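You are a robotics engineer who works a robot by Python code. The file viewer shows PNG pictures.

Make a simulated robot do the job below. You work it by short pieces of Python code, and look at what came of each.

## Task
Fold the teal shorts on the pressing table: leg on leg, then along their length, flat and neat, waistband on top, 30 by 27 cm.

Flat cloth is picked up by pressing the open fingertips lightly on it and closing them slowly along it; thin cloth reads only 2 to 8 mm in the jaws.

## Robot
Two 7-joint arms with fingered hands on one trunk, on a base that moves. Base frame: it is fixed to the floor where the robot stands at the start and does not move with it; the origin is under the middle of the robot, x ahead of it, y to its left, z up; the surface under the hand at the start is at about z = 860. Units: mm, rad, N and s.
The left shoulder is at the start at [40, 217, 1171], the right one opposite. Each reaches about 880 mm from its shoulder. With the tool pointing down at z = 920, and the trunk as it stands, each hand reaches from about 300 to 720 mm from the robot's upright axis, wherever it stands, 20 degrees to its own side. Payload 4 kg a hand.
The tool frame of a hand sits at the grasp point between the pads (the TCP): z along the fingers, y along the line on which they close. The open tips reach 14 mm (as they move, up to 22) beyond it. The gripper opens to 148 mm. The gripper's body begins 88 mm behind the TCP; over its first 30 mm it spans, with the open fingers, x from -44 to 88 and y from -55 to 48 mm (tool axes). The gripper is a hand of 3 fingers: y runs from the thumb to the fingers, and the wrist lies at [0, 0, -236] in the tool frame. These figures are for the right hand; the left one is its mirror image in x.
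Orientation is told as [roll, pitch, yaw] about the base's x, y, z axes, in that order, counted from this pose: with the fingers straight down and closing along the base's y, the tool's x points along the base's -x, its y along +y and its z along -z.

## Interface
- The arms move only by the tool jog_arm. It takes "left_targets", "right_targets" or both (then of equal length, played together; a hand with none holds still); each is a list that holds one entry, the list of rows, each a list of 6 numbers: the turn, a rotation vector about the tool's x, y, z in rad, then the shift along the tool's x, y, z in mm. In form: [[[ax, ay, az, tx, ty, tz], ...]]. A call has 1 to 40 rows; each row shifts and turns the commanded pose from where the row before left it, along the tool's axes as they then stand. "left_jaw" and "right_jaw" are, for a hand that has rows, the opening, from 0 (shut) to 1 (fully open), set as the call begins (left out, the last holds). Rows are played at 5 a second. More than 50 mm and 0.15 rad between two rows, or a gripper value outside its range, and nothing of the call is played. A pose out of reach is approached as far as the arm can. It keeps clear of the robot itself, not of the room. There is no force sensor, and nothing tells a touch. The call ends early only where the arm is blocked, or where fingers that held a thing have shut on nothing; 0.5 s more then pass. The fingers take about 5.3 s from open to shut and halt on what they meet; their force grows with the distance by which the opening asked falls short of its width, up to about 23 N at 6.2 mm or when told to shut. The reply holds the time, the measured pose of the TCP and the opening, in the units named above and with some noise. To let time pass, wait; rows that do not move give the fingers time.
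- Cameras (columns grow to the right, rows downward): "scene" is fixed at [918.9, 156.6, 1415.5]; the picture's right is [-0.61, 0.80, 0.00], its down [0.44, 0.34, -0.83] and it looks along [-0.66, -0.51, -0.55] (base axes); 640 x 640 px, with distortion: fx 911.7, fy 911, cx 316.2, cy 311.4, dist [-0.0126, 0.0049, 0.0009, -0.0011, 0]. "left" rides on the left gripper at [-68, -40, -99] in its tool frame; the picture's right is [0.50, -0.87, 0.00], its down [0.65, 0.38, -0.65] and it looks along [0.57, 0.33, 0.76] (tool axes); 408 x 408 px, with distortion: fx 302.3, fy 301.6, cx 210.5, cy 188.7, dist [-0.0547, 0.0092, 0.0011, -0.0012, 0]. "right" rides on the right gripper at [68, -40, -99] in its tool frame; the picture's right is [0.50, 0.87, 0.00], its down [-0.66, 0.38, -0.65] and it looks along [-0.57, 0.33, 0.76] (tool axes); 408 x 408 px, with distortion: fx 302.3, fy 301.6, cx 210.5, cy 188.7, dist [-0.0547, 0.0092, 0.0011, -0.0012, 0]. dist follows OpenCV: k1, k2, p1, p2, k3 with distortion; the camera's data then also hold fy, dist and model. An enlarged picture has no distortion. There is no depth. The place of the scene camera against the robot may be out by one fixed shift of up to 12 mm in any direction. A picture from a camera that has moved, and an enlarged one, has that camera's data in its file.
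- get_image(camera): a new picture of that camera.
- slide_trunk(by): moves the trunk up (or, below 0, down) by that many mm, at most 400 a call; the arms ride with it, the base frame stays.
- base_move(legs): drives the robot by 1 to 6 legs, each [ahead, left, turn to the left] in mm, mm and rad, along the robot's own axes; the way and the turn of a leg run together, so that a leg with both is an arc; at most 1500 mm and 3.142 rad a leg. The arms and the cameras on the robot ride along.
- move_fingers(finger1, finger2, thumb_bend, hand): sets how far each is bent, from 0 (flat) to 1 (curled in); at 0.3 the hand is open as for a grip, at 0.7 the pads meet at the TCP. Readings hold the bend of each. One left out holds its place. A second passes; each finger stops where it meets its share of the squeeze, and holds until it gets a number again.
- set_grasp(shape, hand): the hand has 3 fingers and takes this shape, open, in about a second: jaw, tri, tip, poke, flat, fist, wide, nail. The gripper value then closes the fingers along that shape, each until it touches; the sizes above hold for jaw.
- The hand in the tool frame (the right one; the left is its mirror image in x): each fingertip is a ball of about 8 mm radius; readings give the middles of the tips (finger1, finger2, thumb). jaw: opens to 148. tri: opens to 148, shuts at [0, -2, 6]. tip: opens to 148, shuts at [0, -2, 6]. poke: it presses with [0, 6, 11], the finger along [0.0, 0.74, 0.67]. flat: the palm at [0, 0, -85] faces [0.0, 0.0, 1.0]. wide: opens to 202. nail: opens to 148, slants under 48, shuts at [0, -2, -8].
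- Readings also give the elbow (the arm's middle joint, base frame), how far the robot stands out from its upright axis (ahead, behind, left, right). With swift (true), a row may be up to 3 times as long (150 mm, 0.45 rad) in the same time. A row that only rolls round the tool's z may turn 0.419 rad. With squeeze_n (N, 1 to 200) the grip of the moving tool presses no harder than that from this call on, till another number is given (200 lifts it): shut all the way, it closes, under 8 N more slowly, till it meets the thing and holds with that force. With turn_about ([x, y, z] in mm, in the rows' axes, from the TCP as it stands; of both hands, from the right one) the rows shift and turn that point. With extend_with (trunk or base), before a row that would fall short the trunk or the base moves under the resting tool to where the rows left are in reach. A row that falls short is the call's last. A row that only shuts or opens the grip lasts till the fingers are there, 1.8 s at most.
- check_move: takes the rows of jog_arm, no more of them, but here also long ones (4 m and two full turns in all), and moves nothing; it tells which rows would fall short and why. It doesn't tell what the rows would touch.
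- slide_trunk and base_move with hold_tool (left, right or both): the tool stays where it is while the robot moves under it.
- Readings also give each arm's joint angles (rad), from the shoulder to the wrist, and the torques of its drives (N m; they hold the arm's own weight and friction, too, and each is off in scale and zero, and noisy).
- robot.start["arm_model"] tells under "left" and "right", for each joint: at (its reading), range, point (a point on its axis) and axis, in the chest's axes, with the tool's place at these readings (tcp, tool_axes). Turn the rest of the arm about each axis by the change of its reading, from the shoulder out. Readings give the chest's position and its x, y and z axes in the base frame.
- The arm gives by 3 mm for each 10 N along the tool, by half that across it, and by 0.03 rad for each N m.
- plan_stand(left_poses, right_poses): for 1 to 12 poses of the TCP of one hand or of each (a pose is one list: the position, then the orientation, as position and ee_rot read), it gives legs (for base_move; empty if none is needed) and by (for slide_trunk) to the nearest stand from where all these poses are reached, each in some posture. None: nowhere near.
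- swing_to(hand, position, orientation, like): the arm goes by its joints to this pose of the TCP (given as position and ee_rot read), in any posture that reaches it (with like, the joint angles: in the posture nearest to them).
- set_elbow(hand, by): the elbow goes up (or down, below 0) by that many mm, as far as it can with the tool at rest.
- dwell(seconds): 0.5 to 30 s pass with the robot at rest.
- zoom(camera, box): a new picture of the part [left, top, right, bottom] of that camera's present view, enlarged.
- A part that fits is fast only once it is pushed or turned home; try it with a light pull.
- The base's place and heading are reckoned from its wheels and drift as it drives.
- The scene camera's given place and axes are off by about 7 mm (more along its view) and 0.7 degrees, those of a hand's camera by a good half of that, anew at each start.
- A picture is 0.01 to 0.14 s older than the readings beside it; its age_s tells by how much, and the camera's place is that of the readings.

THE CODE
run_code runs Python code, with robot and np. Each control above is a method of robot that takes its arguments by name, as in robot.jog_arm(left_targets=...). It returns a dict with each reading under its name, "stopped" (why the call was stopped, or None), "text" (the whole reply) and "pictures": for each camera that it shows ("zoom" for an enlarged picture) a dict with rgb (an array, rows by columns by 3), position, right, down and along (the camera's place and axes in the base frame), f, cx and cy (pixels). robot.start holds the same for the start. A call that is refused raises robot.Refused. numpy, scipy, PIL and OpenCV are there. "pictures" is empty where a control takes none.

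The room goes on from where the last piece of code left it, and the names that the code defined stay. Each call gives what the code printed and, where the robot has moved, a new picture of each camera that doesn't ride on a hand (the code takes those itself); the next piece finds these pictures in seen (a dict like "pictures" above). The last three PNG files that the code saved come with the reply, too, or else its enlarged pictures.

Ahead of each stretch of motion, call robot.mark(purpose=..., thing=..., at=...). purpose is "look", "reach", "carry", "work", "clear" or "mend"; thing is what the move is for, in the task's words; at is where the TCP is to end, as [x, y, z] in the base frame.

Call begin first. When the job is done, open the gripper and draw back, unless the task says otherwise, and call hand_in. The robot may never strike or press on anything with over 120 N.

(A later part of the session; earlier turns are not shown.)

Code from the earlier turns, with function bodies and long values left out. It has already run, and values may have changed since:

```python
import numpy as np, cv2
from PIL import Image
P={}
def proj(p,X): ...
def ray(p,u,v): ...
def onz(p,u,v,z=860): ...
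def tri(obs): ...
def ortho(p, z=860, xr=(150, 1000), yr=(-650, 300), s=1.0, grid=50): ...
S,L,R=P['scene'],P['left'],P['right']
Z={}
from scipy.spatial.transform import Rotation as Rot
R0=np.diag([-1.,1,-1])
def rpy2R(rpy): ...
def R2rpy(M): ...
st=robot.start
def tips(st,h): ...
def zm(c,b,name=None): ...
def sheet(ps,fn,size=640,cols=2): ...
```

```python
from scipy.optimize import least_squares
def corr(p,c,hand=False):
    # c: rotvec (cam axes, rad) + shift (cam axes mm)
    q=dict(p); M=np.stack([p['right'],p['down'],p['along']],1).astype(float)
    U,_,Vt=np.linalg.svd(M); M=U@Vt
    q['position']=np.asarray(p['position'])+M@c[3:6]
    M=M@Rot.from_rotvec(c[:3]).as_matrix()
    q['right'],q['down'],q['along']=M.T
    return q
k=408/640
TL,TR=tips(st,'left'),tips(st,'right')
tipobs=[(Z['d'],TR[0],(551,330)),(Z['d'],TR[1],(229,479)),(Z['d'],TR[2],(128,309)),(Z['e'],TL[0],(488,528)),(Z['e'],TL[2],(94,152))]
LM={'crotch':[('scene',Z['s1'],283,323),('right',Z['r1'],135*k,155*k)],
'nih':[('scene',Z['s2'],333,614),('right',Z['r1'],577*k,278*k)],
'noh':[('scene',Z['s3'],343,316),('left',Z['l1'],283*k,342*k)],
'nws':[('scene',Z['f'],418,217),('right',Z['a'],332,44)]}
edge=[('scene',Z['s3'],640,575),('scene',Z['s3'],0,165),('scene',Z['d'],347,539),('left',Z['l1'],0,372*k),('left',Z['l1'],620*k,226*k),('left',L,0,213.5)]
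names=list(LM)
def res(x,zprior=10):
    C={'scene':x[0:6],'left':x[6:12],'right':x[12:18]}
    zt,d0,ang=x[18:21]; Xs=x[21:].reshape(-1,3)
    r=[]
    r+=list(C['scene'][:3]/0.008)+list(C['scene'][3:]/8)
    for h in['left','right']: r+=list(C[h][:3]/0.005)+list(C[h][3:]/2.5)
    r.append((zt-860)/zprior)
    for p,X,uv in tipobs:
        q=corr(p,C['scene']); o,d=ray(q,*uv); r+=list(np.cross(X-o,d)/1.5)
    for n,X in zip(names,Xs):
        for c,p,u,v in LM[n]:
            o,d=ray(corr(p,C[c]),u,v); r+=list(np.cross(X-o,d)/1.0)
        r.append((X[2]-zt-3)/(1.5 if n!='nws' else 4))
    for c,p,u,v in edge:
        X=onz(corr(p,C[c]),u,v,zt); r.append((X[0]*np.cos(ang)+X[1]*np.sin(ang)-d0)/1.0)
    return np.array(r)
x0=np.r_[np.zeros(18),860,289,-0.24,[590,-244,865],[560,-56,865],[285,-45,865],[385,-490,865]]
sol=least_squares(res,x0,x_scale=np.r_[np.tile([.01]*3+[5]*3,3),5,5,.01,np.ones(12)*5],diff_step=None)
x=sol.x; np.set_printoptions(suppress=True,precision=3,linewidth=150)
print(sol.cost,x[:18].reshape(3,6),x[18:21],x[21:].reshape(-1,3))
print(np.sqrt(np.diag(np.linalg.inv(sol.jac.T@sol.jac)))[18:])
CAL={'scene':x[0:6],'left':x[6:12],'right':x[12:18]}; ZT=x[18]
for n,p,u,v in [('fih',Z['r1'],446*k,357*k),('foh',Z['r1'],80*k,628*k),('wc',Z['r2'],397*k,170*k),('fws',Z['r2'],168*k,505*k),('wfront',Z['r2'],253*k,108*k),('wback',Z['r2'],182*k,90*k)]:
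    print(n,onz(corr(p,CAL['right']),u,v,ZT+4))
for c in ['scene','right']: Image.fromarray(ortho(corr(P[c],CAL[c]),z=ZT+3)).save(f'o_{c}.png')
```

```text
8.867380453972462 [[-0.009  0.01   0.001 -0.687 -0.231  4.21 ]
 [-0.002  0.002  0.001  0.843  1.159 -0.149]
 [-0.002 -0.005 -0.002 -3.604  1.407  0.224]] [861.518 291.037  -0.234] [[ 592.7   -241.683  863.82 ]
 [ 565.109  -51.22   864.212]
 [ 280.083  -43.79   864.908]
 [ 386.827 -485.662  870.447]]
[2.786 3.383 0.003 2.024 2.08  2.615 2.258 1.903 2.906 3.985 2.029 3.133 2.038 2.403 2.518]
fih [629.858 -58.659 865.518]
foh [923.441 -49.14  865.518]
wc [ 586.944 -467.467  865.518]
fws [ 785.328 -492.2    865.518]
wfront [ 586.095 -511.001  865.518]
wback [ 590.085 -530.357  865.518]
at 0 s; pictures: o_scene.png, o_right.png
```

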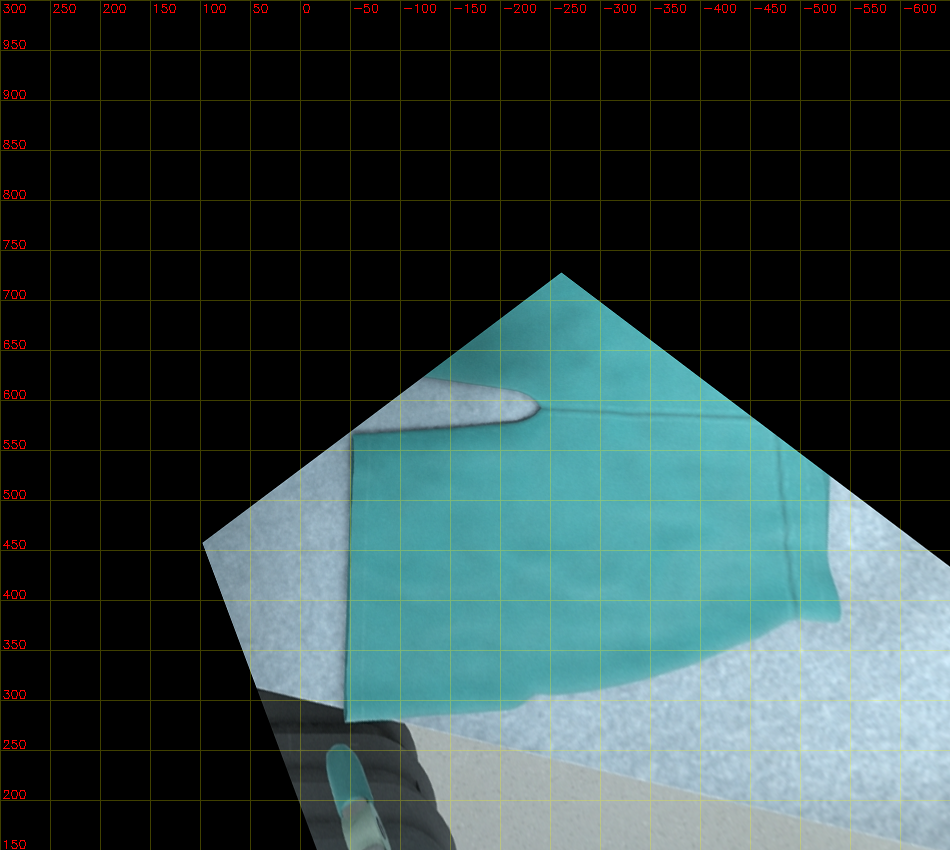

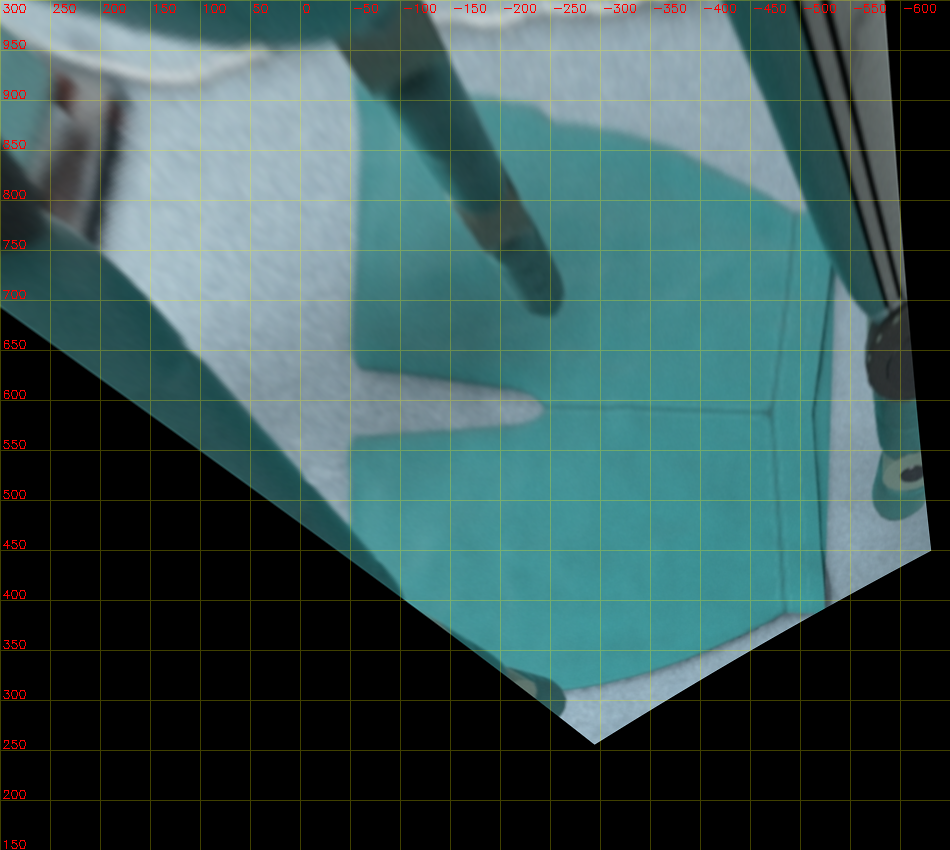

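```python
AM=robot.start['arm_model']
def fk(h,q,full=False):
    m=AM[h]; Rm=np.eye(3); t=np.zeros(3); pts=[];axs=[]
    for i in range(7):
        p=Rm@np.array(m['point'][i])+t; a=Rm@np.array(m['axis'][i]); a/=np.linalg.norm(a)
        pts.append(p);axs.append(a)
        Q=Rot.from_rotvec(a*(q[i]-m['at'][i])).as_matrix()
        Rm=Q@Rm; t=Q@(t-p)+p
    pos=Rm@np.array(m['tcp'])+t; ori=Rm@np.array(m['tool_axes']).T
    return (pos,ori,np.array(pts),np.array(axs)) if full else (pos,ori)
for h in['left','right']:
    pos,ori,pts,axs=fk(h,AM[h]['at'],True)
    print(h,np.linalg.norm(pts[3]-pts[1]),np.linalg.norm(pts[5]-pts[3]),np.linalg.norm(pos-pts[5]))
    for e in [0.035,0.15,0.3,0.5,0.7]:
        q=list(AM[h]['at']);q[3]=e; pts=fk(h,q,True)[2]; print(e,np.linalg.norm(pts[5]-pts[1]))
ang=x[20]; nrm=np.array([np.cos(ang),np.sin(ang)]); tng=np.array([-nrm[1],nrm[0]]); D0=x[19]
for lat in [-300,-150,0,150]:
  for dep in [420,450,470,490,510]:
    c=nrm*(D0+dep)+tng*lat
    a=c+tng*217;b=c-tng*217
    r=robot.plan_stand(left_poses=[[*a,900,0,0,ang]],right_poses=[[*b,900,0,0,ang]])
    lg=r['legs']
    print(lat,dep,lg,r['by'],None if not lg else round(D0-np.array(lg[0][:2])@nrm))
```

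```text
left 366.5272977555697 279.36422462441396 235.70791246795258
0.035 643.9888024822399
0.15 645.7648661668603
0.3 644.9321983561051
0.5 638.2888413107042
0.7 625.390020389798
right 366.4862071074436 279.40232640405844 235.714361038949
0.035 643.985938293596
0.15 645.7619116961456
0.3 644.9290348709691
0.5 638.285239364706
0.7 625.3857951463067
-300 420 [[75.0, -225.0, 0.0], [0.0, 0.0, -0.262]] -200.0 166
-300 450 [[75.0, -225.0, 0.0], [0.0, 0.0, -0.262]] -200.0 166
-300 470 None None None
-300 490 None None None
-300 510 None None None
-150 420 [[75.0, -225.0, 0.0], [0.0, 0.0, -0.262]] -200.0 166
-150 450 [[75.0, -225.0, 0.0], [0.0, 0.0, -0.262]] -200.0 166
-150 470 None None None
-150 490 None None None
-150 510 None None None
0 420 [[150.0, -75.0, 0.0], [0.0, 0.0, -0.262]] -300.0 128
0 450 [[150.0, -75.0, 0.0], [0.0, 0.0, -0.262]] -300.0 128
0 470 None None None
0 490 None None None
0 510 None None None
150 420 [[150.0, 75.0, 0.0], [0.0, 0.0, -0.262]] -200.0 163
150 450 [[150.0, 75.0, 0.0], [0.0, 0.0, -0.262]] -200.0 163
150 470 None None None
150 490 None None None
150 510 None None None
at 0 s; pictures: scene
```

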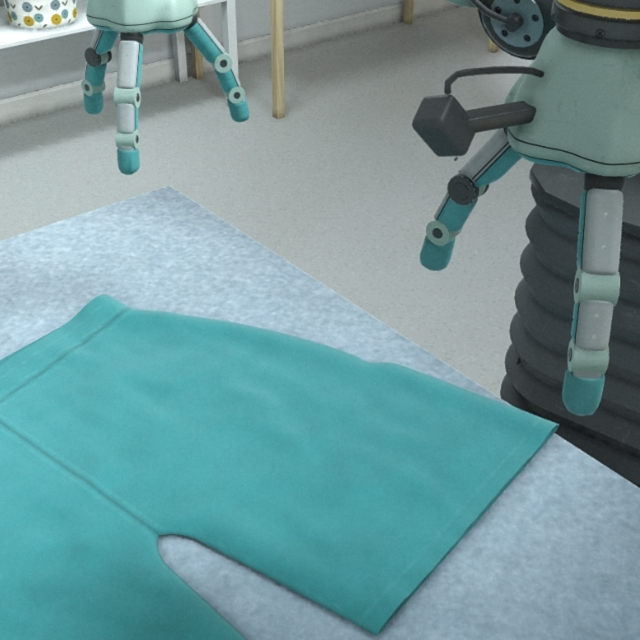

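```python
Image.fromarray(zm('left',[200,100,408,308],'lt')['rgb']).resize((816,816),Image.LANCZOS).save('lt.png')
Image.fromarray(zm('left',[220,220,408,408],'lt2')['rgb']).resize((816,816),Image.LANCZOS).save('lt2.png')
z=zm('scene',[460,130,640,310],'st')
Image.fromarray((255*(z['rgb']/255.)**0.6).astype(np.uint8)).save('st.png')
```

```text
at 0 s; pictures: lt.png, lt2.png, st.png
```

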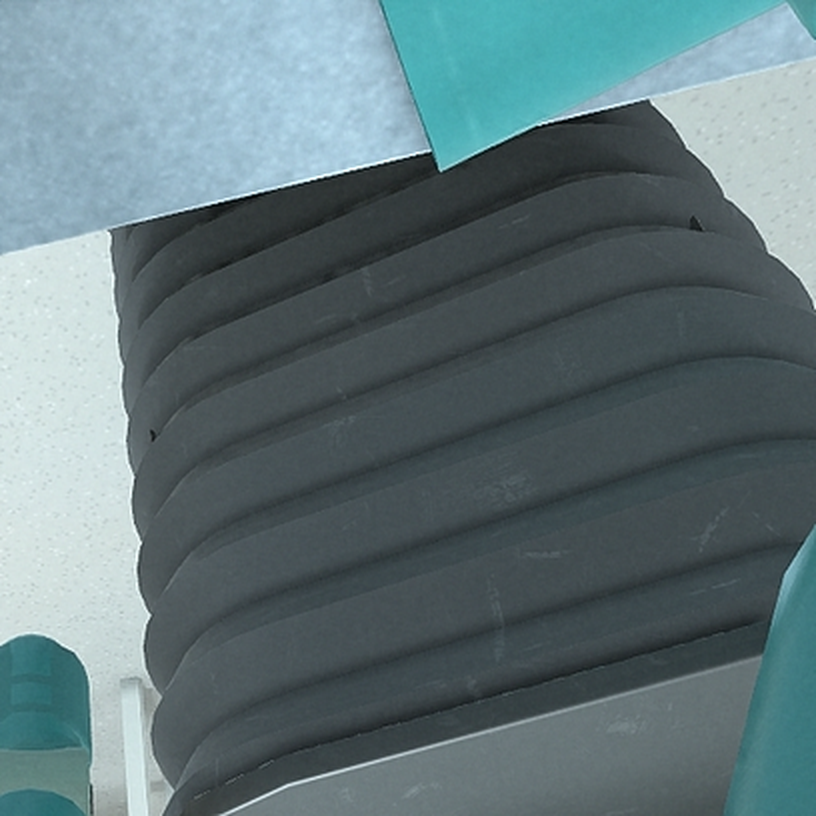

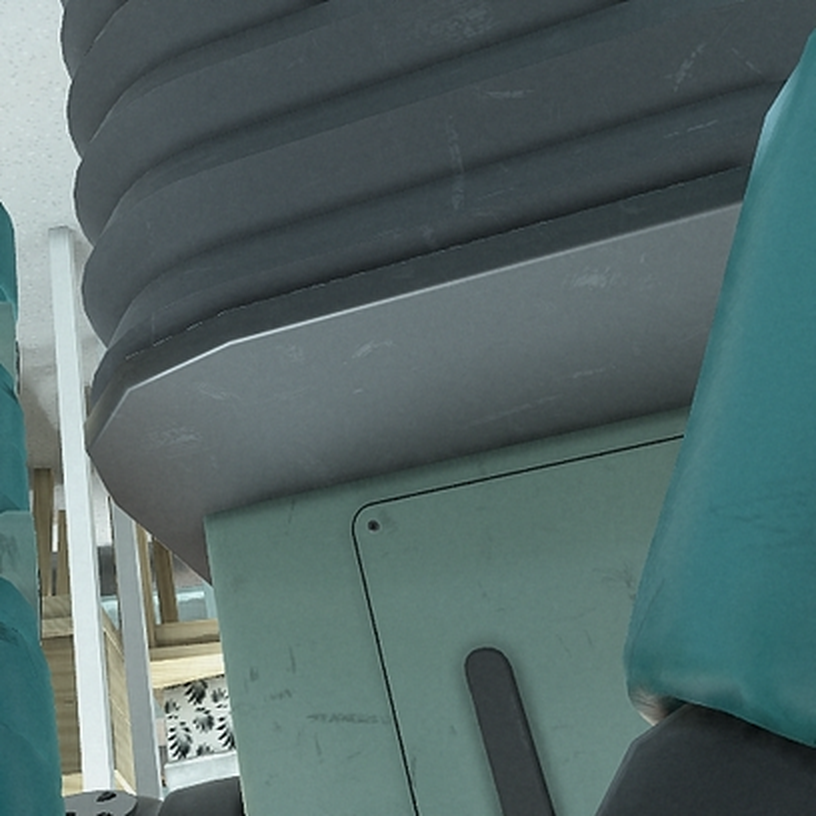

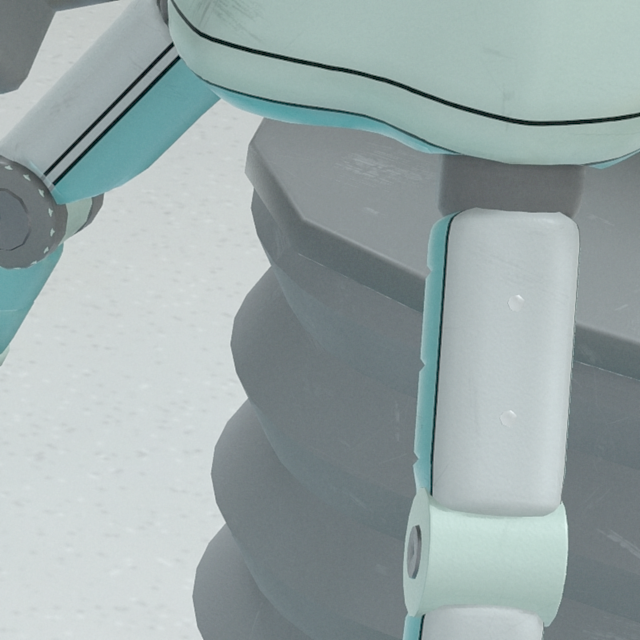

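```python
def C(p,c): return corr(p,CAL[c])
def mirror(p):
    q=dict(p); m=np.array([1,-1,1])
    for k_ in['position','right','down','along']: q[k_]=np.asarray(p[k_])*m
    return q
lt,lt2,stp=C(Z['lt'],'left'),C(Z['lt2'],'left'),C(Z['st'],'scene')
print('mark',tri([(lt,697/2,222/2),(C(Z['e'],'scene'),317,430)]),tri([(mirror(lt),153/2,435/2),(C(Z['e'],'scene'),317,430)]))
for a in [(230,344),(128,390),(87,450)]:
    for b in [(305,222),(250,143)]:
        print(a,b,tri([(mirror(lt2),a[0]/2,a[1]/2),(stp,*b)]))
def plane(p,a,b):
    o,d1=ray(p,*a);o,d2=ray(p,*b);n=np.cross(d1,d2);n/=np.linalg.norm(n);return n,n@o
n1,d1=plane(lt2,(115,172),(370,101.5));n2,d2=plane(stp,(305,222),(640,345))
print(n1,n2,np.linalg.solve([n1[[0,2]],n2[[0,2]]],[d1,d2]))
```

```text
mark (array([ 178.65 , -131.105,  835.781]), [1.4625973022954946, 1.4625973022954586]) (array([ 191.907, -122.715,  847.544]), [1.7339727115111943, 1.7339727115111139])
(230, 344) (305, 222) (array([ 628.382,   45.708, 1270.72 ]), [5.4106803358754405, 5.410680335875289])
(230, 344) (250, 143) (array([ 699.618,   67.582, 1311.077]), [4.254776532404181, 4.254776532404222])
(128, 390) (305, 222) (array([ -26.005, -209.254,  928.154]), [0.37940986386958026, 0.379409863869718])
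(128, 390) (250, 143) (array([ 694.541,   72.252, 1307.338]), [8.748534946091985, 8.748534946092063])
(87, 450) (305, 222) (array([ 491.298,   -6.837, 1200.119]), [5.508186929274301, 5.5081869292741965])
(87, 450) (250, 143) (array([  75.937, -190.208, 1001.761]), [1.475122682878826, 1.4751226828788824])
[-0.481 -0.004  0.877] [ 0.475 -0.06  -0.878] [-696.913  550.18 ]
at 0 s; pictures: none, as the robot has not moved
```

```python
a=ortho(C(S,'scene'),z=0,xr=(-2200,600),yr=(-2000,1400),s=0.28,grid=400)
b=ortho(C(L,'left'),z=0,xr=(-2200,600),yr=(-2000,1400),s=0.28,grid=400)
Image.fromarray(np.maximum(a,b)).save('floor.png')
print('wb corner',tri([(C(Z['f'],'scene'),338,174),(C(Z['a'],'right'),262,-2)]))
def T2B(dep,lat): return nrm*(D0+dep)+tng*lat
def B2T(p): return np.array([np.dot(p[:2],nrm)-D0,np.dot(p[:2],tng)])
print(T2B(-445,-230),T2B(-250,-230),ang)
print(robot.check_move(left_targets=[[[0,0,-1.57,0,0,100]]],right_targets=[[[0,0,-1.57,0,0,100]]])['text'])
```

```text
wb corner (array([ 386.384, -522.503,  872.968]), [2.335478288833598, 2.3354782888337575])
[-203.178 -187.945] [ -13.512 -233.241] -0.23442996140700859
every row is in reach
left fingertips at the last pose, as now bent (base frame): [[452.0, 84.0, 1035.0], [452.0, -58.0, 1035.0], [575.0, 13.0, 1035.0]]
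right fingertips at the last pose, as now bent (base frame): [[333.0, -505.0, 986.0], [334.0, -363.0, 987.0], [456.0, -434.0, 987.0]]
at 0 s; pictures: scene, floor.png
```

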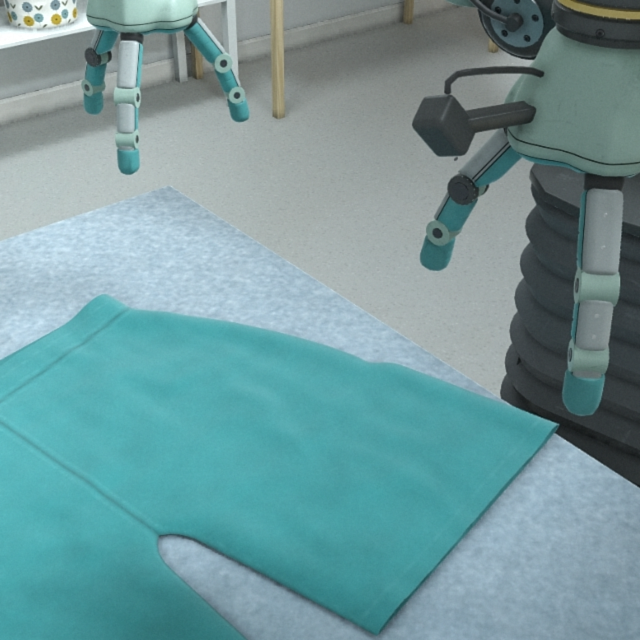

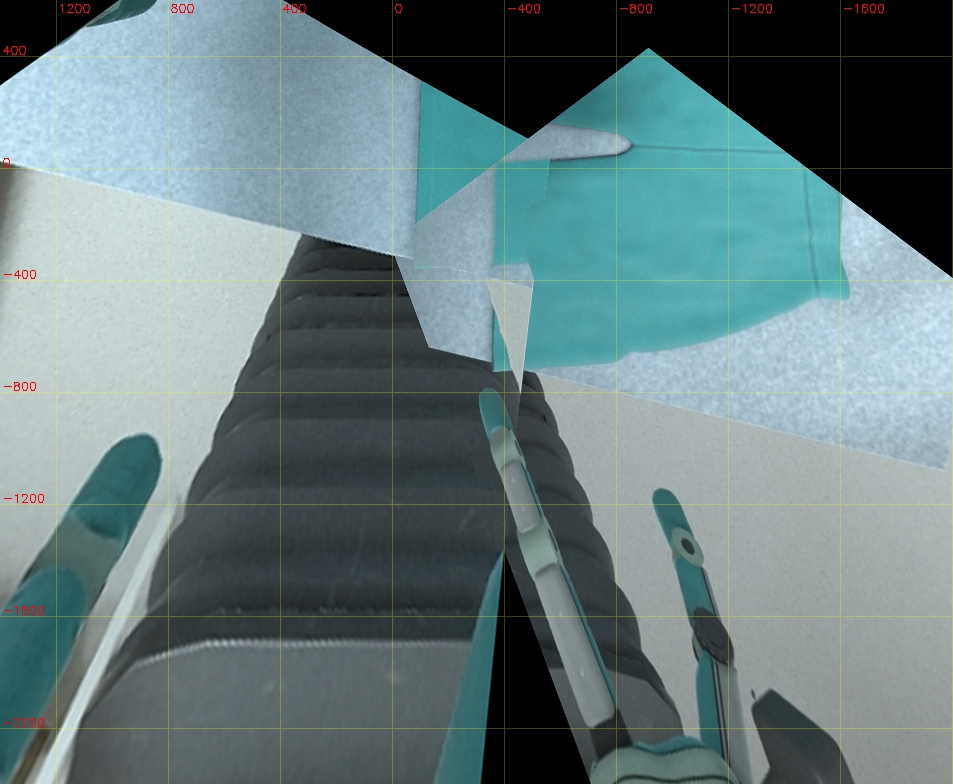

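```python
def show(r,keys=('position','ee_rot','finger_gap','bend','fingertips','joint angles','joint torques','elbow')):
    print('t',r['clock'],'stopped',r['stopped'],'base',r['robot x, y, heading'],'trunk',r['trunk travel left (down, up)'])
    for h in['left','right']:
        print(h,*[f"{k_}={r[h+'_'+k_]}" for k_ in keys])
robot.mark(purpose='reach',thing='teal shorts',at=[310,-85,920])
r=robot.base_move(legs=[[-195,-198,-0.09]])
show(r); last=r
for c in ['left','right']:
    P[c]=robot.get_image(camera=c)['pictures'][c]
sheet([P['left'],P['right']],'hands.png')
```

```text
t 2.8 stopped None base [-207.5, -191.9, -0.09] trunk [-342.0, 164.0]
left position=[287.2, -222.0, 1139.1] ee_rot=[0.0, 0.002, -0.087] finger_gap=148.0 bend=[0.3, 0.3, 0.3] fingertips=[[-71.9, 41.3, 5.9], [71.1, 40.5, 5.8], [0.2, -81.9, 6.1]] joint angles=[2.047, 0.202, -1.648, 1.395, -1.81, 2.058, -1.065] joint torques=[19.3, 1.15, 7.04, -2.27, 0.05, 0.01, 0.09] elbow=[179.0, 36.0, 1336.0]
right position=[128.6, -656.8, 1091.2] ee_rot=[0.004, -0.002, -0.091] finger_gap=148.0 bend=[0.3, 0.3, 0.3] fingertips=[[71.8, 41.1, 5.5], [-70.9, 40.4, 5.6], [0.8, -82.2, 5.7]] joint angles=[-0.241, 2.053, 0.356, 1.915, -1.662, 1.792, 1.482] joint torques=[8.85, 12.18, 5.01, -1.75, -0.18, 0.04, -0.1] elbow=[-146.0, -734.0, 1338.0]
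at 3 s; pictures: scene, hands.png
```

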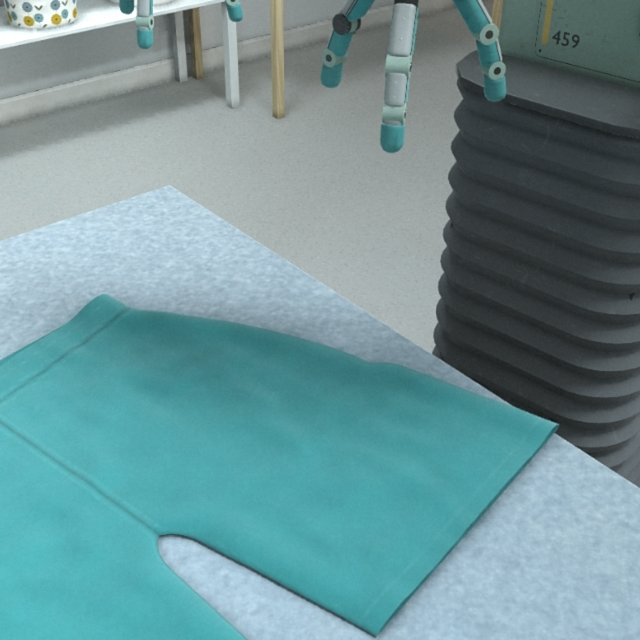

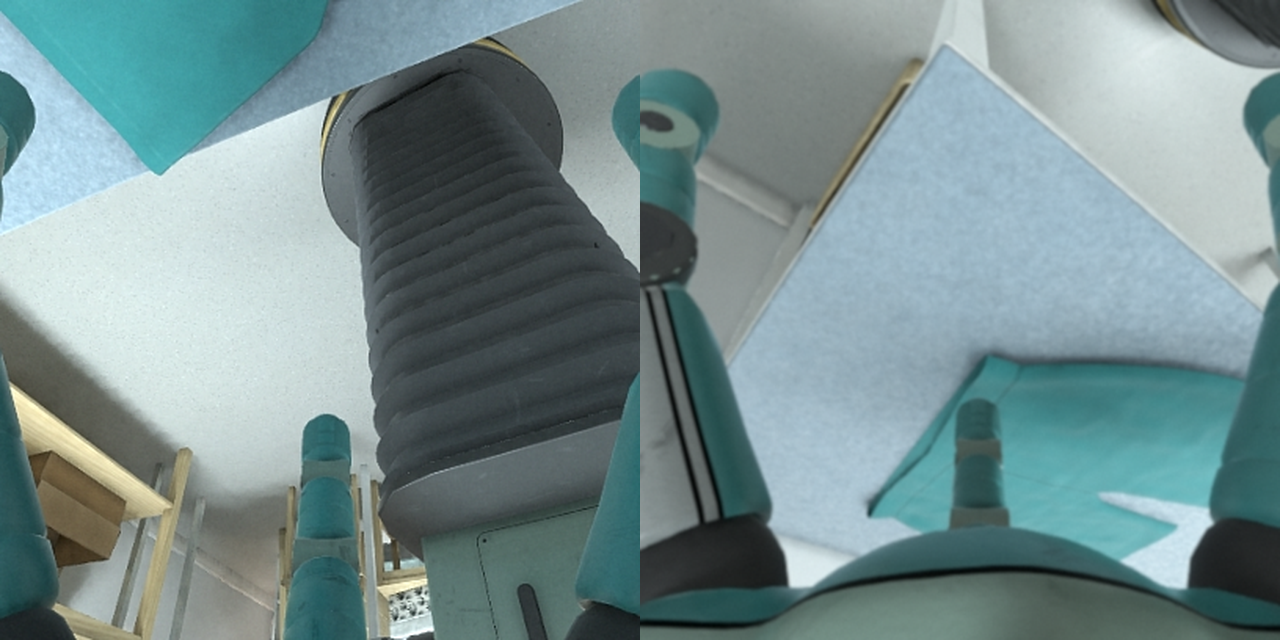

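```python
sheet([zm('scene',[300,0,530,230],'g'),zm('left',[50,50,170,170],'l2')],'sh1.png')
sheet([zm('right',[140,0,260,120],'r3'),zm('right',[130,200,290,360],'r4')],'sh2.png')
sheet([zm('right',[308,100,408,200],'r5'),zm('scene',[440,0,640,200],'h')],'sh3.png')
st1=last; P1=dict(P)
print(proj(C(Z['g'],'scene'),tips(last,'left')), onz(C(P['right'],'right'),625*k,258*k,0))
```

```text
[[255.783 390.421]
 [537.344 251.003]
 [ 89.572 218.034]] [464.862 520.024   0.   ]
at 3 s; pictures: sh1.png, sh2.png, sh3.png
```

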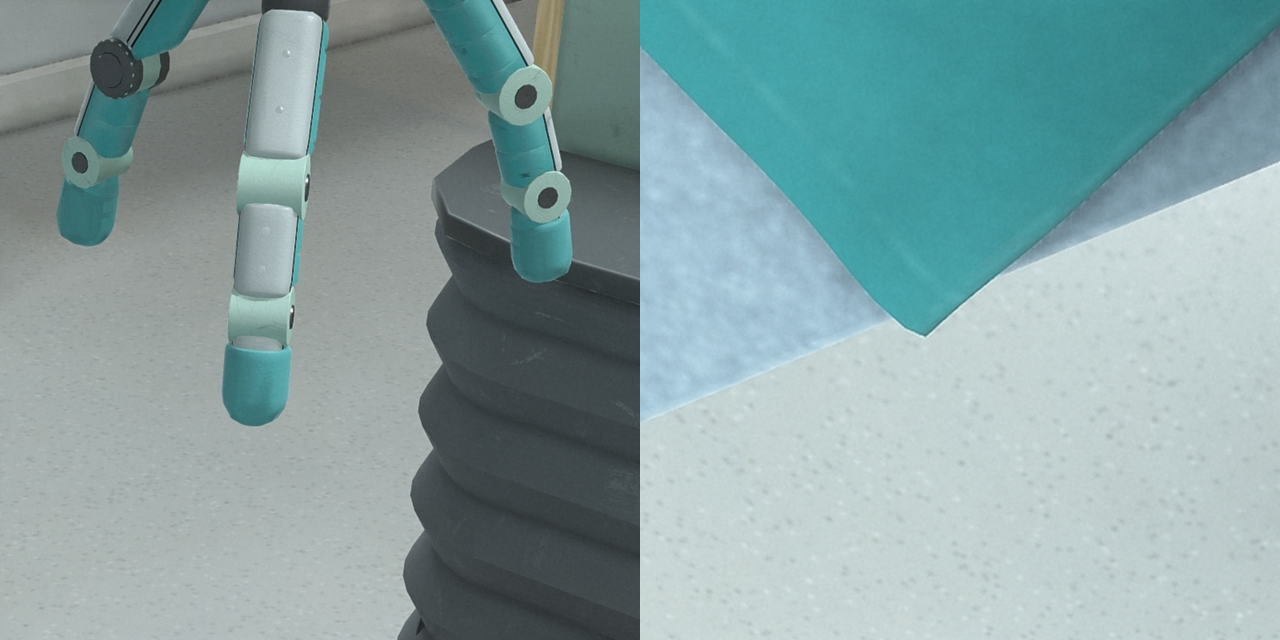

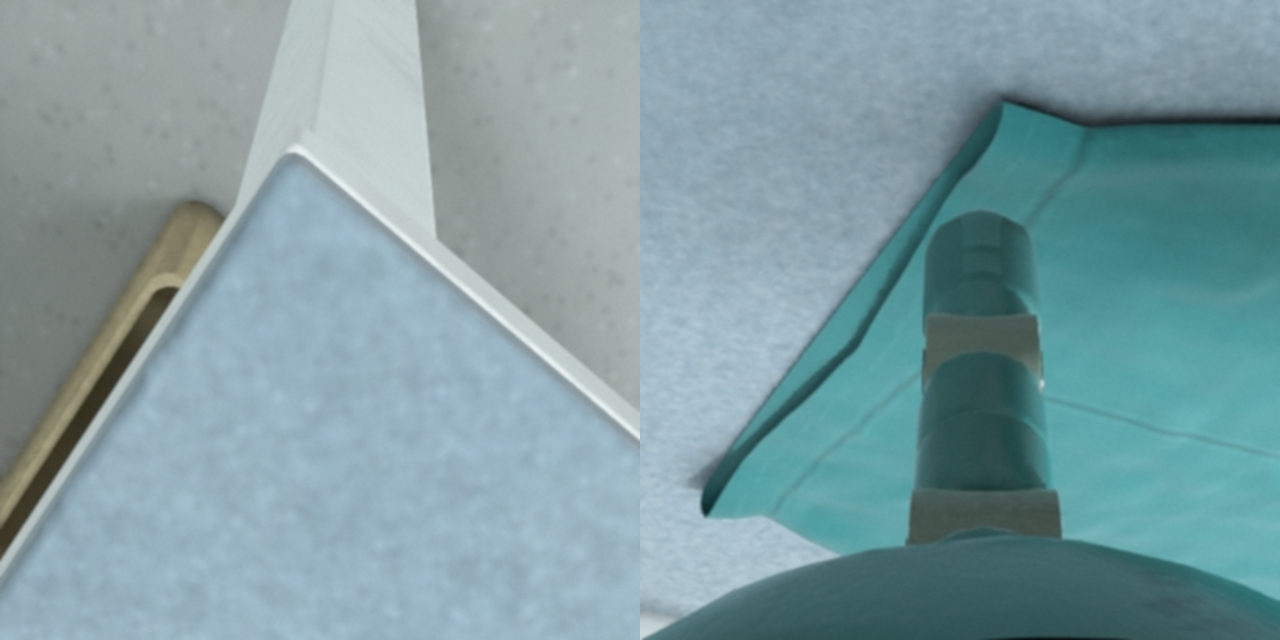

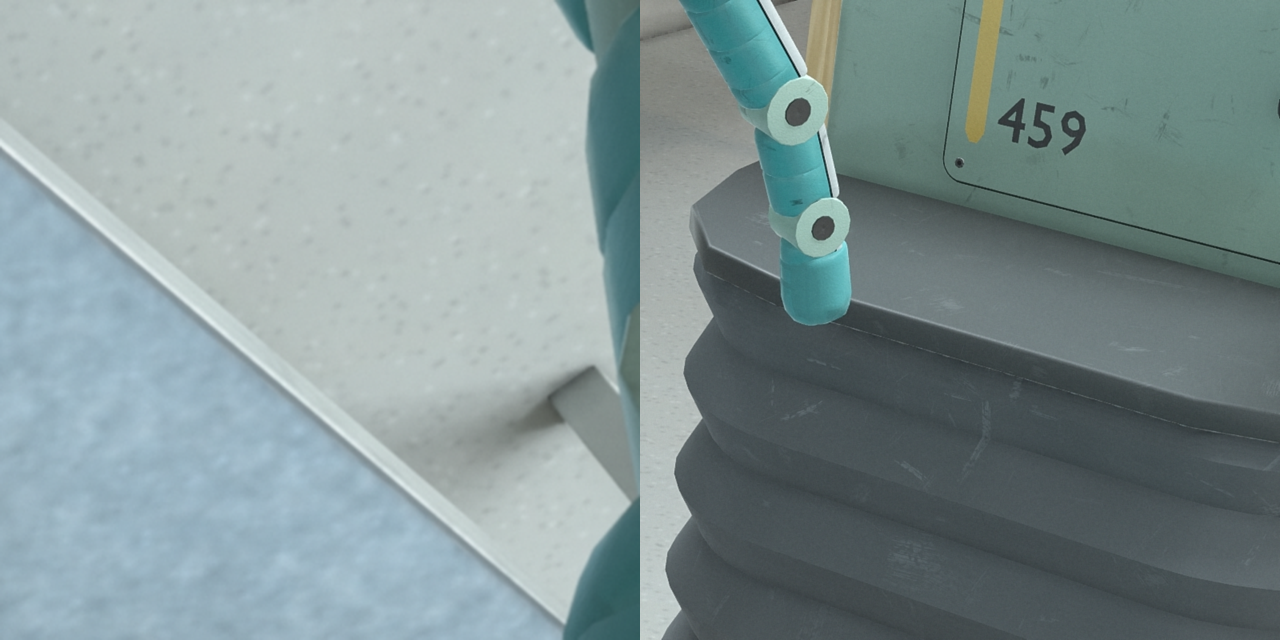

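```python
def inrobot(p,b):
    q=dict(p); Rz=Rot.from_euler('z',-b[2]).as_matrix()
    q['position']=Rz@(np.asarray(p['position'])-[b[0],b[1],0])
    for k_ in['right','down','along']: q[k_]=Rz@np.asarray(p[k_])
    return q
b0=st['robot x, y, heading'];b1=st1['robot x, y, heading']
h_=inrobot(C(Z['h'],'scene'),b1)
print(tri([(h_,67,245),(inrobot(stp,b0),305,222)]))
print(tri([(h_,552,402),(inrobot(lt2,b0),115,172)]))
print(tri([(h_,552,402),(mirror(h_),67,245)]))
print('noh',tri([(C(Z['l2'],'left'),285*k,336*k),(C(Z['s3'],'scene'),343,316),(C(Z['l1'],'left'),283*k,342*k)]))
print('nwc',tri([(C(Z['r4'],'right'),364*k,102*k),(C(Z['f'],'scene'),338,174),(C(Z['a'],'right'),262,-2)]))
print('nws',tri([(C(Z['r4'],'right'),447*k,127*k),(C(Z['f'],'scene'),418,217),(C(Z['a'],'right'),332,44)]))
print('corner',tri([(C(Z['r3'],'right'),295*k,152*k),(C(Z['d'],'scene'),347,539)]))
print('fwc',onz(C(Z['r4'],'right'),66*k,516*k,872))
Image.fromarray(np.hstack([ortho(C(Z['l2'],'left'),z=864,xr=(240,400),yr=(-170,-10),s=4,grid=20),ortho(C(Z['r4'],'right'),z=866,xr=(340,500),yr=(-580,-420),s=4,grid=20)])).save('corners.png')
```

```text
(array([ 195.66 , -126.023, 1042.119]), [0.38338274656156596, 0.3833827465614759])
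(array([ 209.859,   77.174, 1044.396]), [2.3740492418549732, 2.3740492418550803])
(array([ 248.163,   92.918, 1061.19 ]), [2.8903099031386605, 2.890309903138525])
noh (array([282.25 , -43.15 , 867.646]), [0.5730853965453641, 0.16770091070657261, 0.6841436216757155])
nwc (array([ 384.636, -525.079,  868.204]), [3.232943614455963, 3.682250764711082, 3.863437353146934])
nws (array([ 385.159, -486.988,  867.127]), [3.117845737031351, 2.564984328057908, 2.821632180166252])
corner (array([ 134.269, -677.837,  859.182]), [0.7520205449676306, 0.7520205449675754])
fwc [ 793.633 -528.343  872.   ]
at 3 s; pictures: corners.png
```

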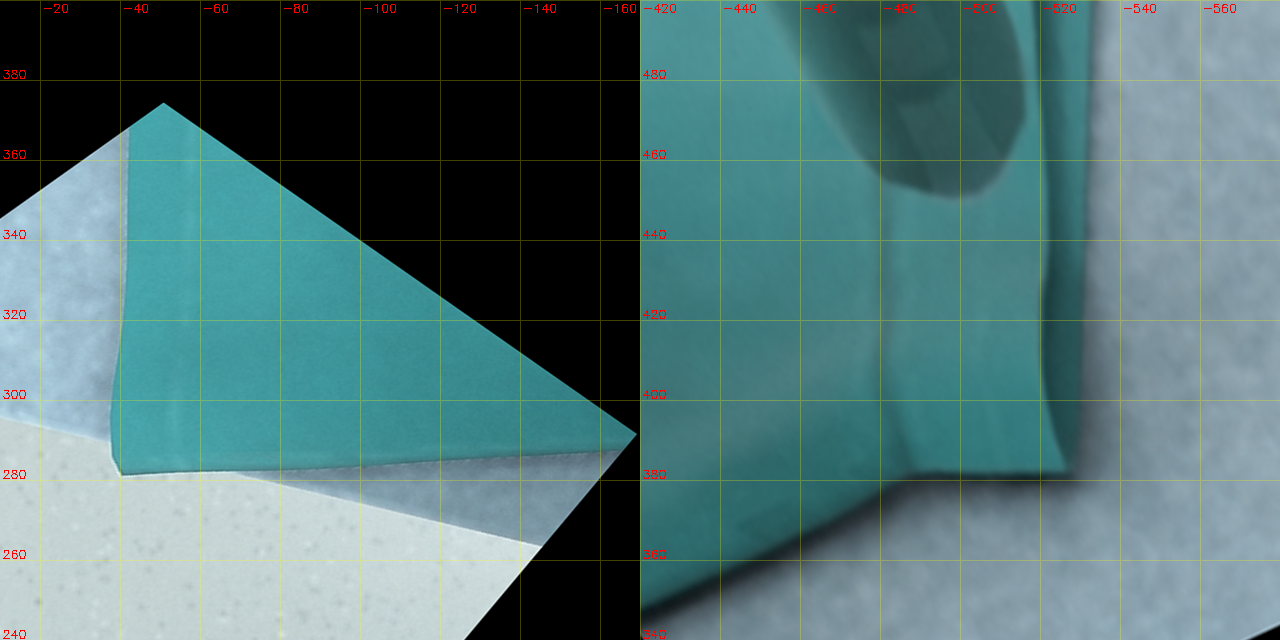

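```python
from scipy.spatial.transform import Slerp
CMD={}
def sync(r,hs=('left','right')):
    for h in hs: CMD[h]=(np.array(r[h+'_position'],float),rpy2R(r[h+'_ee_rot']))
sync(last)
def Ryaw(deg,tilt=None):
    M=rpy2R([0,0,np.radians(deg)])
    return M if tilt is None else Rot.from_rotvec(tilt).as_matrix()@M
def torows(h,poses):
    p,M=CMD[h]; rows=[]
    for p2,M2 in poses:
        rows.append([*Rot.from_matrix(M.T@M2).as_rotvec(),*(M.T@(np.asarray(p2)-p))]); p,M=np.asarray(p2,float),M2
    return [[float(v) for v in r_] for r_ in rows]
def ease(n,a=0.25):
    # trapezoid speed profile, n samples in (0,1]
    t=(np.arange(n)+0.5)/n; v=np.minimum(1,np.minimum(t,1-t)/a) if a>0 else np.ones(n); return np.cumsum(v)/v.sum()
def bez(pts,s):
    pts=[np.asarray(p,float) for p in pts]
    while len(pts)>1: pts=[a*(1-s)+b*s for a,b in zip(pts[:-1],pts[1:])]
    return pts[0]
def seg(h,p2,M2=None,n=10,via=(),a=0.25,frm=None):
    p,M=CMD[h] if frm is None else frm
    M2=M if M2 is None else M2
    w=Rot.from_matrix(M2@M.T).as_rotvec()
    return [(bez([p,*via,p2],s),Rot.from_rotvec(w*s).as_matrix()@M) for s in ease(n,a)]
def check(**kw):
    return robot.check_move(**{h+'_targets':[torows(h,ps)] for h,ps in kw.items()})['text']
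def go(left=None,right=None,lj=None,rj=None,quiet=False,**kw):
    global last
    a={}
    for h,ps,j in(('left',left,lj),('right',right,rj)):
        if ps is not None:
            a[h+'_targets']=[torows(h,ps)]
            if j is not None: a[h+'_jaw']=float(j)
    r=robot.jog_arm(**a,**kw); last=r
    for h,ps in(('left',left),('right',right)):
        if ps is not None: CMD[h]=(np.asarray(ps[-1][0],float),ps[-1][1])
    if r['stopped'] or 'short' in r['text']: print('!!',r['text'])
    if not quiet: rep(r)
    return r
def rep(r):
    print('t',r['clock'],'stopped',r['stopped'],'trunk',r['trunk travel left (down, up)'])
    for h in['left','right']:
        e=np.array(r[h+'_position'])-CMD[h][0]; w=Rot.from_matrix(rpy2R(r[h+'_ee_rot'])@CMD[h][1].T).as_rotvec()
        print(' ',h,r[h+'_position'],'err',e.round(1),w.round(3),'gap',r[h+'_finger_gap'],'bend',r[h+'_bend'],'tips',r[h+'_fingertips'])
        print('     tipz',tips(r,h)[:,2].round(1),'q',r[h+'_joint angles'],'tau',r[h+'_joint torques'],'elbow',r[h+'_elbow'])
pl=seg('left',[306,-82,915],Ryaw(60),22,via=[[306,-82,1050]])
pr=seg('right',[402,-492,915],Ryaw(120),22,via=[[402,-492,1050]])
print(check(left=pl,right=pr))
for h,ps in(('left',pl),('right',pr)): print(ps[-1][0]+np.array(last[h+'_fingertips'])@ps[-1][1].T)
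```

```text
right hand would fall short: row 13, 14, 15, 16, 17, 18, 20 (row 13: joint 1, 2 at its end (1 is at the shoulder); short by 8.0 mm and 0.052 rad; another posture of the arm reaches the last pose; with extend_with the robot looks for a place from which the rows are in reach)
left fingertips at the last pose, as now bent (base frame): [[304.0, 1.0, 911.0], [233.0, -122.0, 910.0], [375.0, -122.0, 911.0]]
right fingertips at the last pose, as now bent (base frame): [[400.0, -573.0, 911.0], [329.0, -451.0, 911.0], [471.0, -450.0, 911.0]]
[[ 306.183    0.917  909.1  ]
 [ 235.376 -123.324  909.2  ]
 [ 376.827 -123.123  908.9  ]]
[[ 402.306 -574.731  909.5  ]
 [ 331.563 -450.799  909.4  ]
 [ 473.587 -451.593  909.3  ]]
at 3 s; pictures: scene
```

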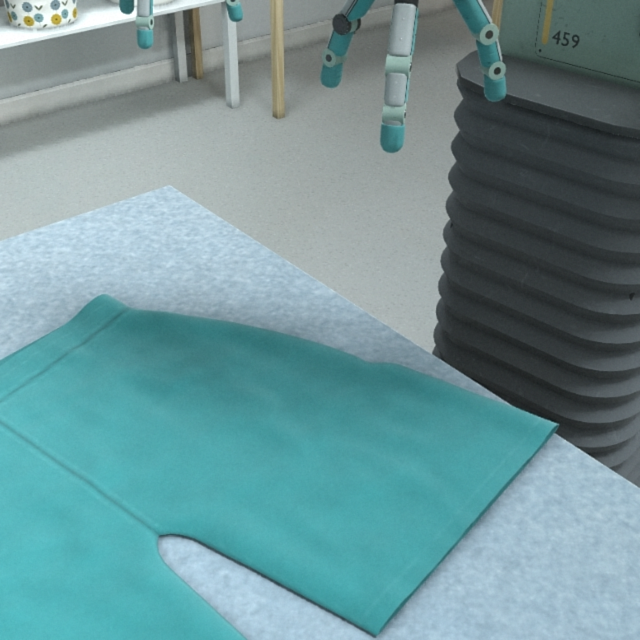

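```python
def tochest(r,p,M):
    A=np.array(r['chest axes']).T; return A.T@(np.asarray(p)-r['chest position']),A.T@M
def ik(h,p,M,q0,ez=None,w=0.02):
    rg=np.array(AM[h]['range'])
    def f(q):
        pos,ori,pts,_=fk(h,q,True)
        e=[*(pos-p),*(300*Rot.from_matrix(ori@M.T).as_rotvec())]
        return np.r_[e,(w*(pts[3][2]-ez) if ez is not None else 0),0.05*(q-q0)]
    q0=np.clip(q0,rg[:,0]+1e-3,rg[:,1]-1e-3)
    s=least_squares(f,q0,bounds=(rg[:,0],rg[:,1]))
    return s.x,np.linalg.norm(s.fun[:6]),fk(h,s.x,True)[2][3]
p,M=tochest(last,[385,-500,975],Ryaw(120))
for q0 in ([1.6,0.5,1.2,1.2,-1.3,1.8,0],[1.6,0.5,-1.2,1.2,-1.3,1.8,0],[1.6,0.5,-1.2,1.2,1.3,-1.8,0]):
  for ez in [0,60]:
    q,e,el=ik('right',p,M,np.array(q0),ez); print(q,round(e,2),el)
    if e<1:
        qa=np.array(last['right_joint angles'])
        print('   path',[ (fk('right',qa+(q-qa)*s)[0]).round(0).tolist() for s in (0,.25,.5,.75,1)])
```

```text
[ 1.543  0.535 -1.36   1.112 -2.43   2.156 -0.797] 0.0 [ 364.532 -375.437   -0.025]
   path [[367.0, -431.0, -75.0], [360.0, -520.0, -149.0], [418.0, -476.0, -252.0], [520.0, -356.0, -275.0], [613.0, -254.0, -192.0]]
[ 1.77   0.528 -1.859  1.112 -1.89   1.788 -0.621] 0.0 [ 360.312 -373.35    59.873]
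   path [[367.0, -431.0, -75.0], [358.0, -501.0, -165.0], [423.0, -426.0, -268.0], [518.0, -303.0, -284.0], [613.0, -254.0, -192.0]]
[ 1.543  0.535 -1.361  1.112 -2.429  2.155 -0.797] 0.0 [ 364.521 -375.46     0.1  ]
   path [[367.0, -431.0, -75.0], [360.0, -520.0, -149.0], [418.0, -476.0, -252.0], [520.0, -356.0, -275.0], [613.0, -254.0, -192.0]]
[ 1.771  0.528 -1.86   1.112 -1.889  1.787 -0.62 ] 0.0 [ 360.305 -373.318   59.999]
   path [[367.0, -431.0, -75.0], [358.0, -501.0, -165.0], [423.0, -426.0, -268.0], [518.0, -303.0, -284.0], [613.0, -254.0, -192.0]]
[ 1.543  0.535 -1.359  1.112  2.211 -2.156 -2.439] 0.0 [ 364.537 -375.426   -0.057]
   path [[367.0, -431.0, -75.0], [506.0, -422.0, 16.0], [637.0, -585.0, -16.0], [700.0, -455.0, -220.0], [613.0, -254.0, -192.0]]
[ 1.77   0.528 -1.859  1.112  2.365 -1.788 -2.649] 0.0 [ 360.314 -373.344   59.878]
   path [[367.0, -431.0, -75.0], [489.0, -412.0, -15.0], [648.0, -520.0, -63.0], [713.0, -387.0, -236.0], [613.0, -254.0, -192.0]]
at 3 s; pictures: none, as the robot has not moved
```

```python
qa=np.array(last['right_joint angles']); ft=np.array(last['right_fingertips'])
A=np.array(last['chest axes']).T; cp=np.array(last['chest position'])
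for tgt,yw in (([330,-530,1060],100),([385,-500,1040],110),([300,-560,1080],90)):
    p,M=tochest(last,tgt,Ryaw(yw))
    q,e,el=ik('right',p,M,np.array([1.77,.53,-1.86,1.1,-1.89,1.79,-.6]),100)
    print(tgt,q,round(e,2),el)
    for s in np.linspace(0,1,7):
        pos,ori=fk('right',qa+(q-qa)*s); print('    ',(A@pos+cp).round(0),(A@ori[:,2]).round(2),((A@(pos[:,None]+ori@ft.T))[2]+cp[2]).min().round(0))
```

```text
[330, -530, 1060] [ 1.924  0.695 -1.793  1.337 -1.979  2.012 -0.311] 0.0 [ 318.056 -425.665  100.009]
     [ 124. -655. 1094.] [ 0.  0. -1.] 1088.0
     [  99. -710. 1058.] [ 0.09  0.17 -0.98] 1038.0
     [ 112. -708.  999.] [ 0.12  0.35 -0.93] 967.0
     [ 161. -661.  956.] [ 0.08  0.48 -0.88] 920.0
     [ 225. -595.  951.] [-0.    0.48 -0.88] 922.0
     [ 283. -544.  985.] [-0.06  0.31 -0.95] 963.0
     [ 330. -530. 1060.] [-0. -0. -1.] 1054.0
[385, -500, 1040] [ 1.895  0.497 -1.907  1.054 -1.847  1.898 -0.541] 0.0 [ 355.214 -363.542   99.995]
     [ 124. -655. 1094.] [ 0.  0. -1.] 1088.0
     [ 104. -716. 1046.] [ 0.1   0.22 -0.97] 1022.0
     [ 125. -709.  971.] [ 0.13  0.43 -0.89] 933.0
     [ 186. -647.  918.] [ 0.07  0.57 -0.82] 876.0
     [ 259. -567.  909.] [-0.04  0.56 -0.83] 878.0
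     [ 326. -510.  947.] [-0.1   0.36 -0.93] 921.0
     [ 385. -500. 1040.] [-0. -0. -1.] 1034.0
[300, -560, 1080] [ 1.95   0.801 -1.738  1.425 -2.057  2.123 -0.201] 0.0 [ 292.645 -455.966  100.016]
     [ 124. -655. 1094.] [ 0.  0. -1.] 1088.0
     [  96. -710. 1065.] [ 0.08  0.14 -0.99] 1047.0
     [ 103. -713. 1014.] [ 0.11  0.31 -0.94] 985.0
     [ 146. -674.  976.] [ 0.08  0.43 -0.9 ] 942.0
     [ 204. -618.  973.] [ 0.01  0.43 -0.9 ] 945.0
     [ 259. -574. 1007.] [-0.04  0.29 -0.96] 989.0
     [ 300. -560. 1080.] [-0.  0. -1.] 1074.0
at 3 s; pictures: none, as the robot has not moved
```

```python
robot.mark(purpose='reach',thing='teal shorts, near waist and hem corners',at=[402,-492,915])
r=robot.swing_to(hand='right',position=[300,-560,1080],orientation=[0,0,float(np.radians(90))],like=[1.95,0.801,-1.738,1.425,-2.057,2.123,-0.201])
last=r; sync(r); rep(r)
pl=seg('left',[306,-82,915],Ryaw(60),17,via=[[306,-82,1050]])
pr=seg('right',[402,-492,915],Ryaw(120),17,via=[[402,-492,1020]])
print(check(left=pl,right=pr))
```

```text
t 8.7 stopped None trunk [-342.0, 164.0]
  left [286.5, -222.6, 1139.6] err [0. 0. 0.] [0. 0. 0.] gap 148.0 bend [0.3, 0.3, 0.3] tips [[-71.9, 41.3, 5.9], [71.1, 40.5, 5.8], [0.2, -81.9, 6.1]]
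     tipz [1133.6 1134.  1133.3] q [2.046, 0.202, -1.644, 1.4, -1.813, 2.059, -1.061] tau [19.26, 1.8, 6.54, -2.74, -0.02, -0.03, 0.02] elbow [179.0, 36.0, 1337.0]
  right [300.0, -560.5, 1080.0] err [0. 0. 0.] [0. 0. 0.] gap 148.0 bend [0.3, 0.3, 0.3] tips [[71.8, 41.1, 5.5], [-70.9, 40.4, 5.6], [0.8, -82.2, 5.7]]
     tipz [1074.3 1074.8 1074.1] q [1.958, 0.81, -1.737, 1.449, -2.053, 2.124, -0.187] tau [17.7, -3.12, 6.01, -0.35, -0.07, -0.02, 0.01] elbow [45.0, -676.0, 1271.0]
every row is in reach
left fingertips at the last pose, as now bent (base frame): [[304.0, 1.0, 910.0], [234.0, -122.0, 910.0], [376.0, -122.0, 910.0]]
right fingertips at the last pose, as now bent (base frame): [[402.0, -574.0, 909.0], [331.0, -451.0, 909.0], [473.0, -451.0, 909.0]]
at 9 s; pictures: scene
```

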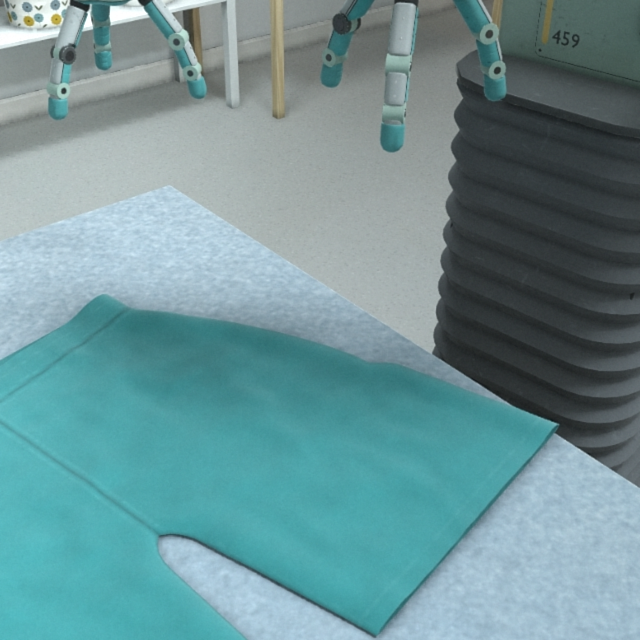

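```python
def pic(c): return C(robot.get_image(camera=c)['pictures'][c],c)
Rb=pic('right')
r=go(pl,pr,lj=0.39,rj=0.39)
Lh,Rh=pic('left'),pic('right')
sheet([Lh,Rh,Rb],'hands.png')
```

```text
t 12.9 stopped None trunk [-342.0, 164.0]
  left [305.3, -81.1, 914.6] err [-0.7  0.9 -0.4] [-0.003  0.002 -0.   ] gap 57.6 bend [0.55, 0.55, 0.54] tips [[-32.6, 18.2, 5.8], [31.9, 18.3, 6.5], [0.0, -37.1, 6.3]]
     tipz [908.7 908.2 908.3] q [1.59, 0.602, -1.658, 1.768, -2.135, 1.796, 0.171] tau [19.5, 0.76, 7.37, -0.33, 0.0, 0.1, 0.01] elbow [185.0, 174.0, 1176.0]
  right [402.6, -491.5, 914.9] err [ 0.6  0.5 -0.1] [-0.003  0.001 -0.005] gap 57.2 bend [0.55, 0.55, 0.54] tips [[32.1, 18.3, 6.5], [-31.4, 17.7, 5.4], [0.0, -36.2, 5.4]]
     tipz [908.5 909.5 909.4] q [1.613, 0.489, -1.735, 1.042, -2.016, 1.759, -0.606] tau [21.15, -0.39, 5.19, -0.2, -0.12, -0.05, -0.01] elbow [135.0, -585.0, 1181.0]
at 13 s; pictures: scene, hands.png
```

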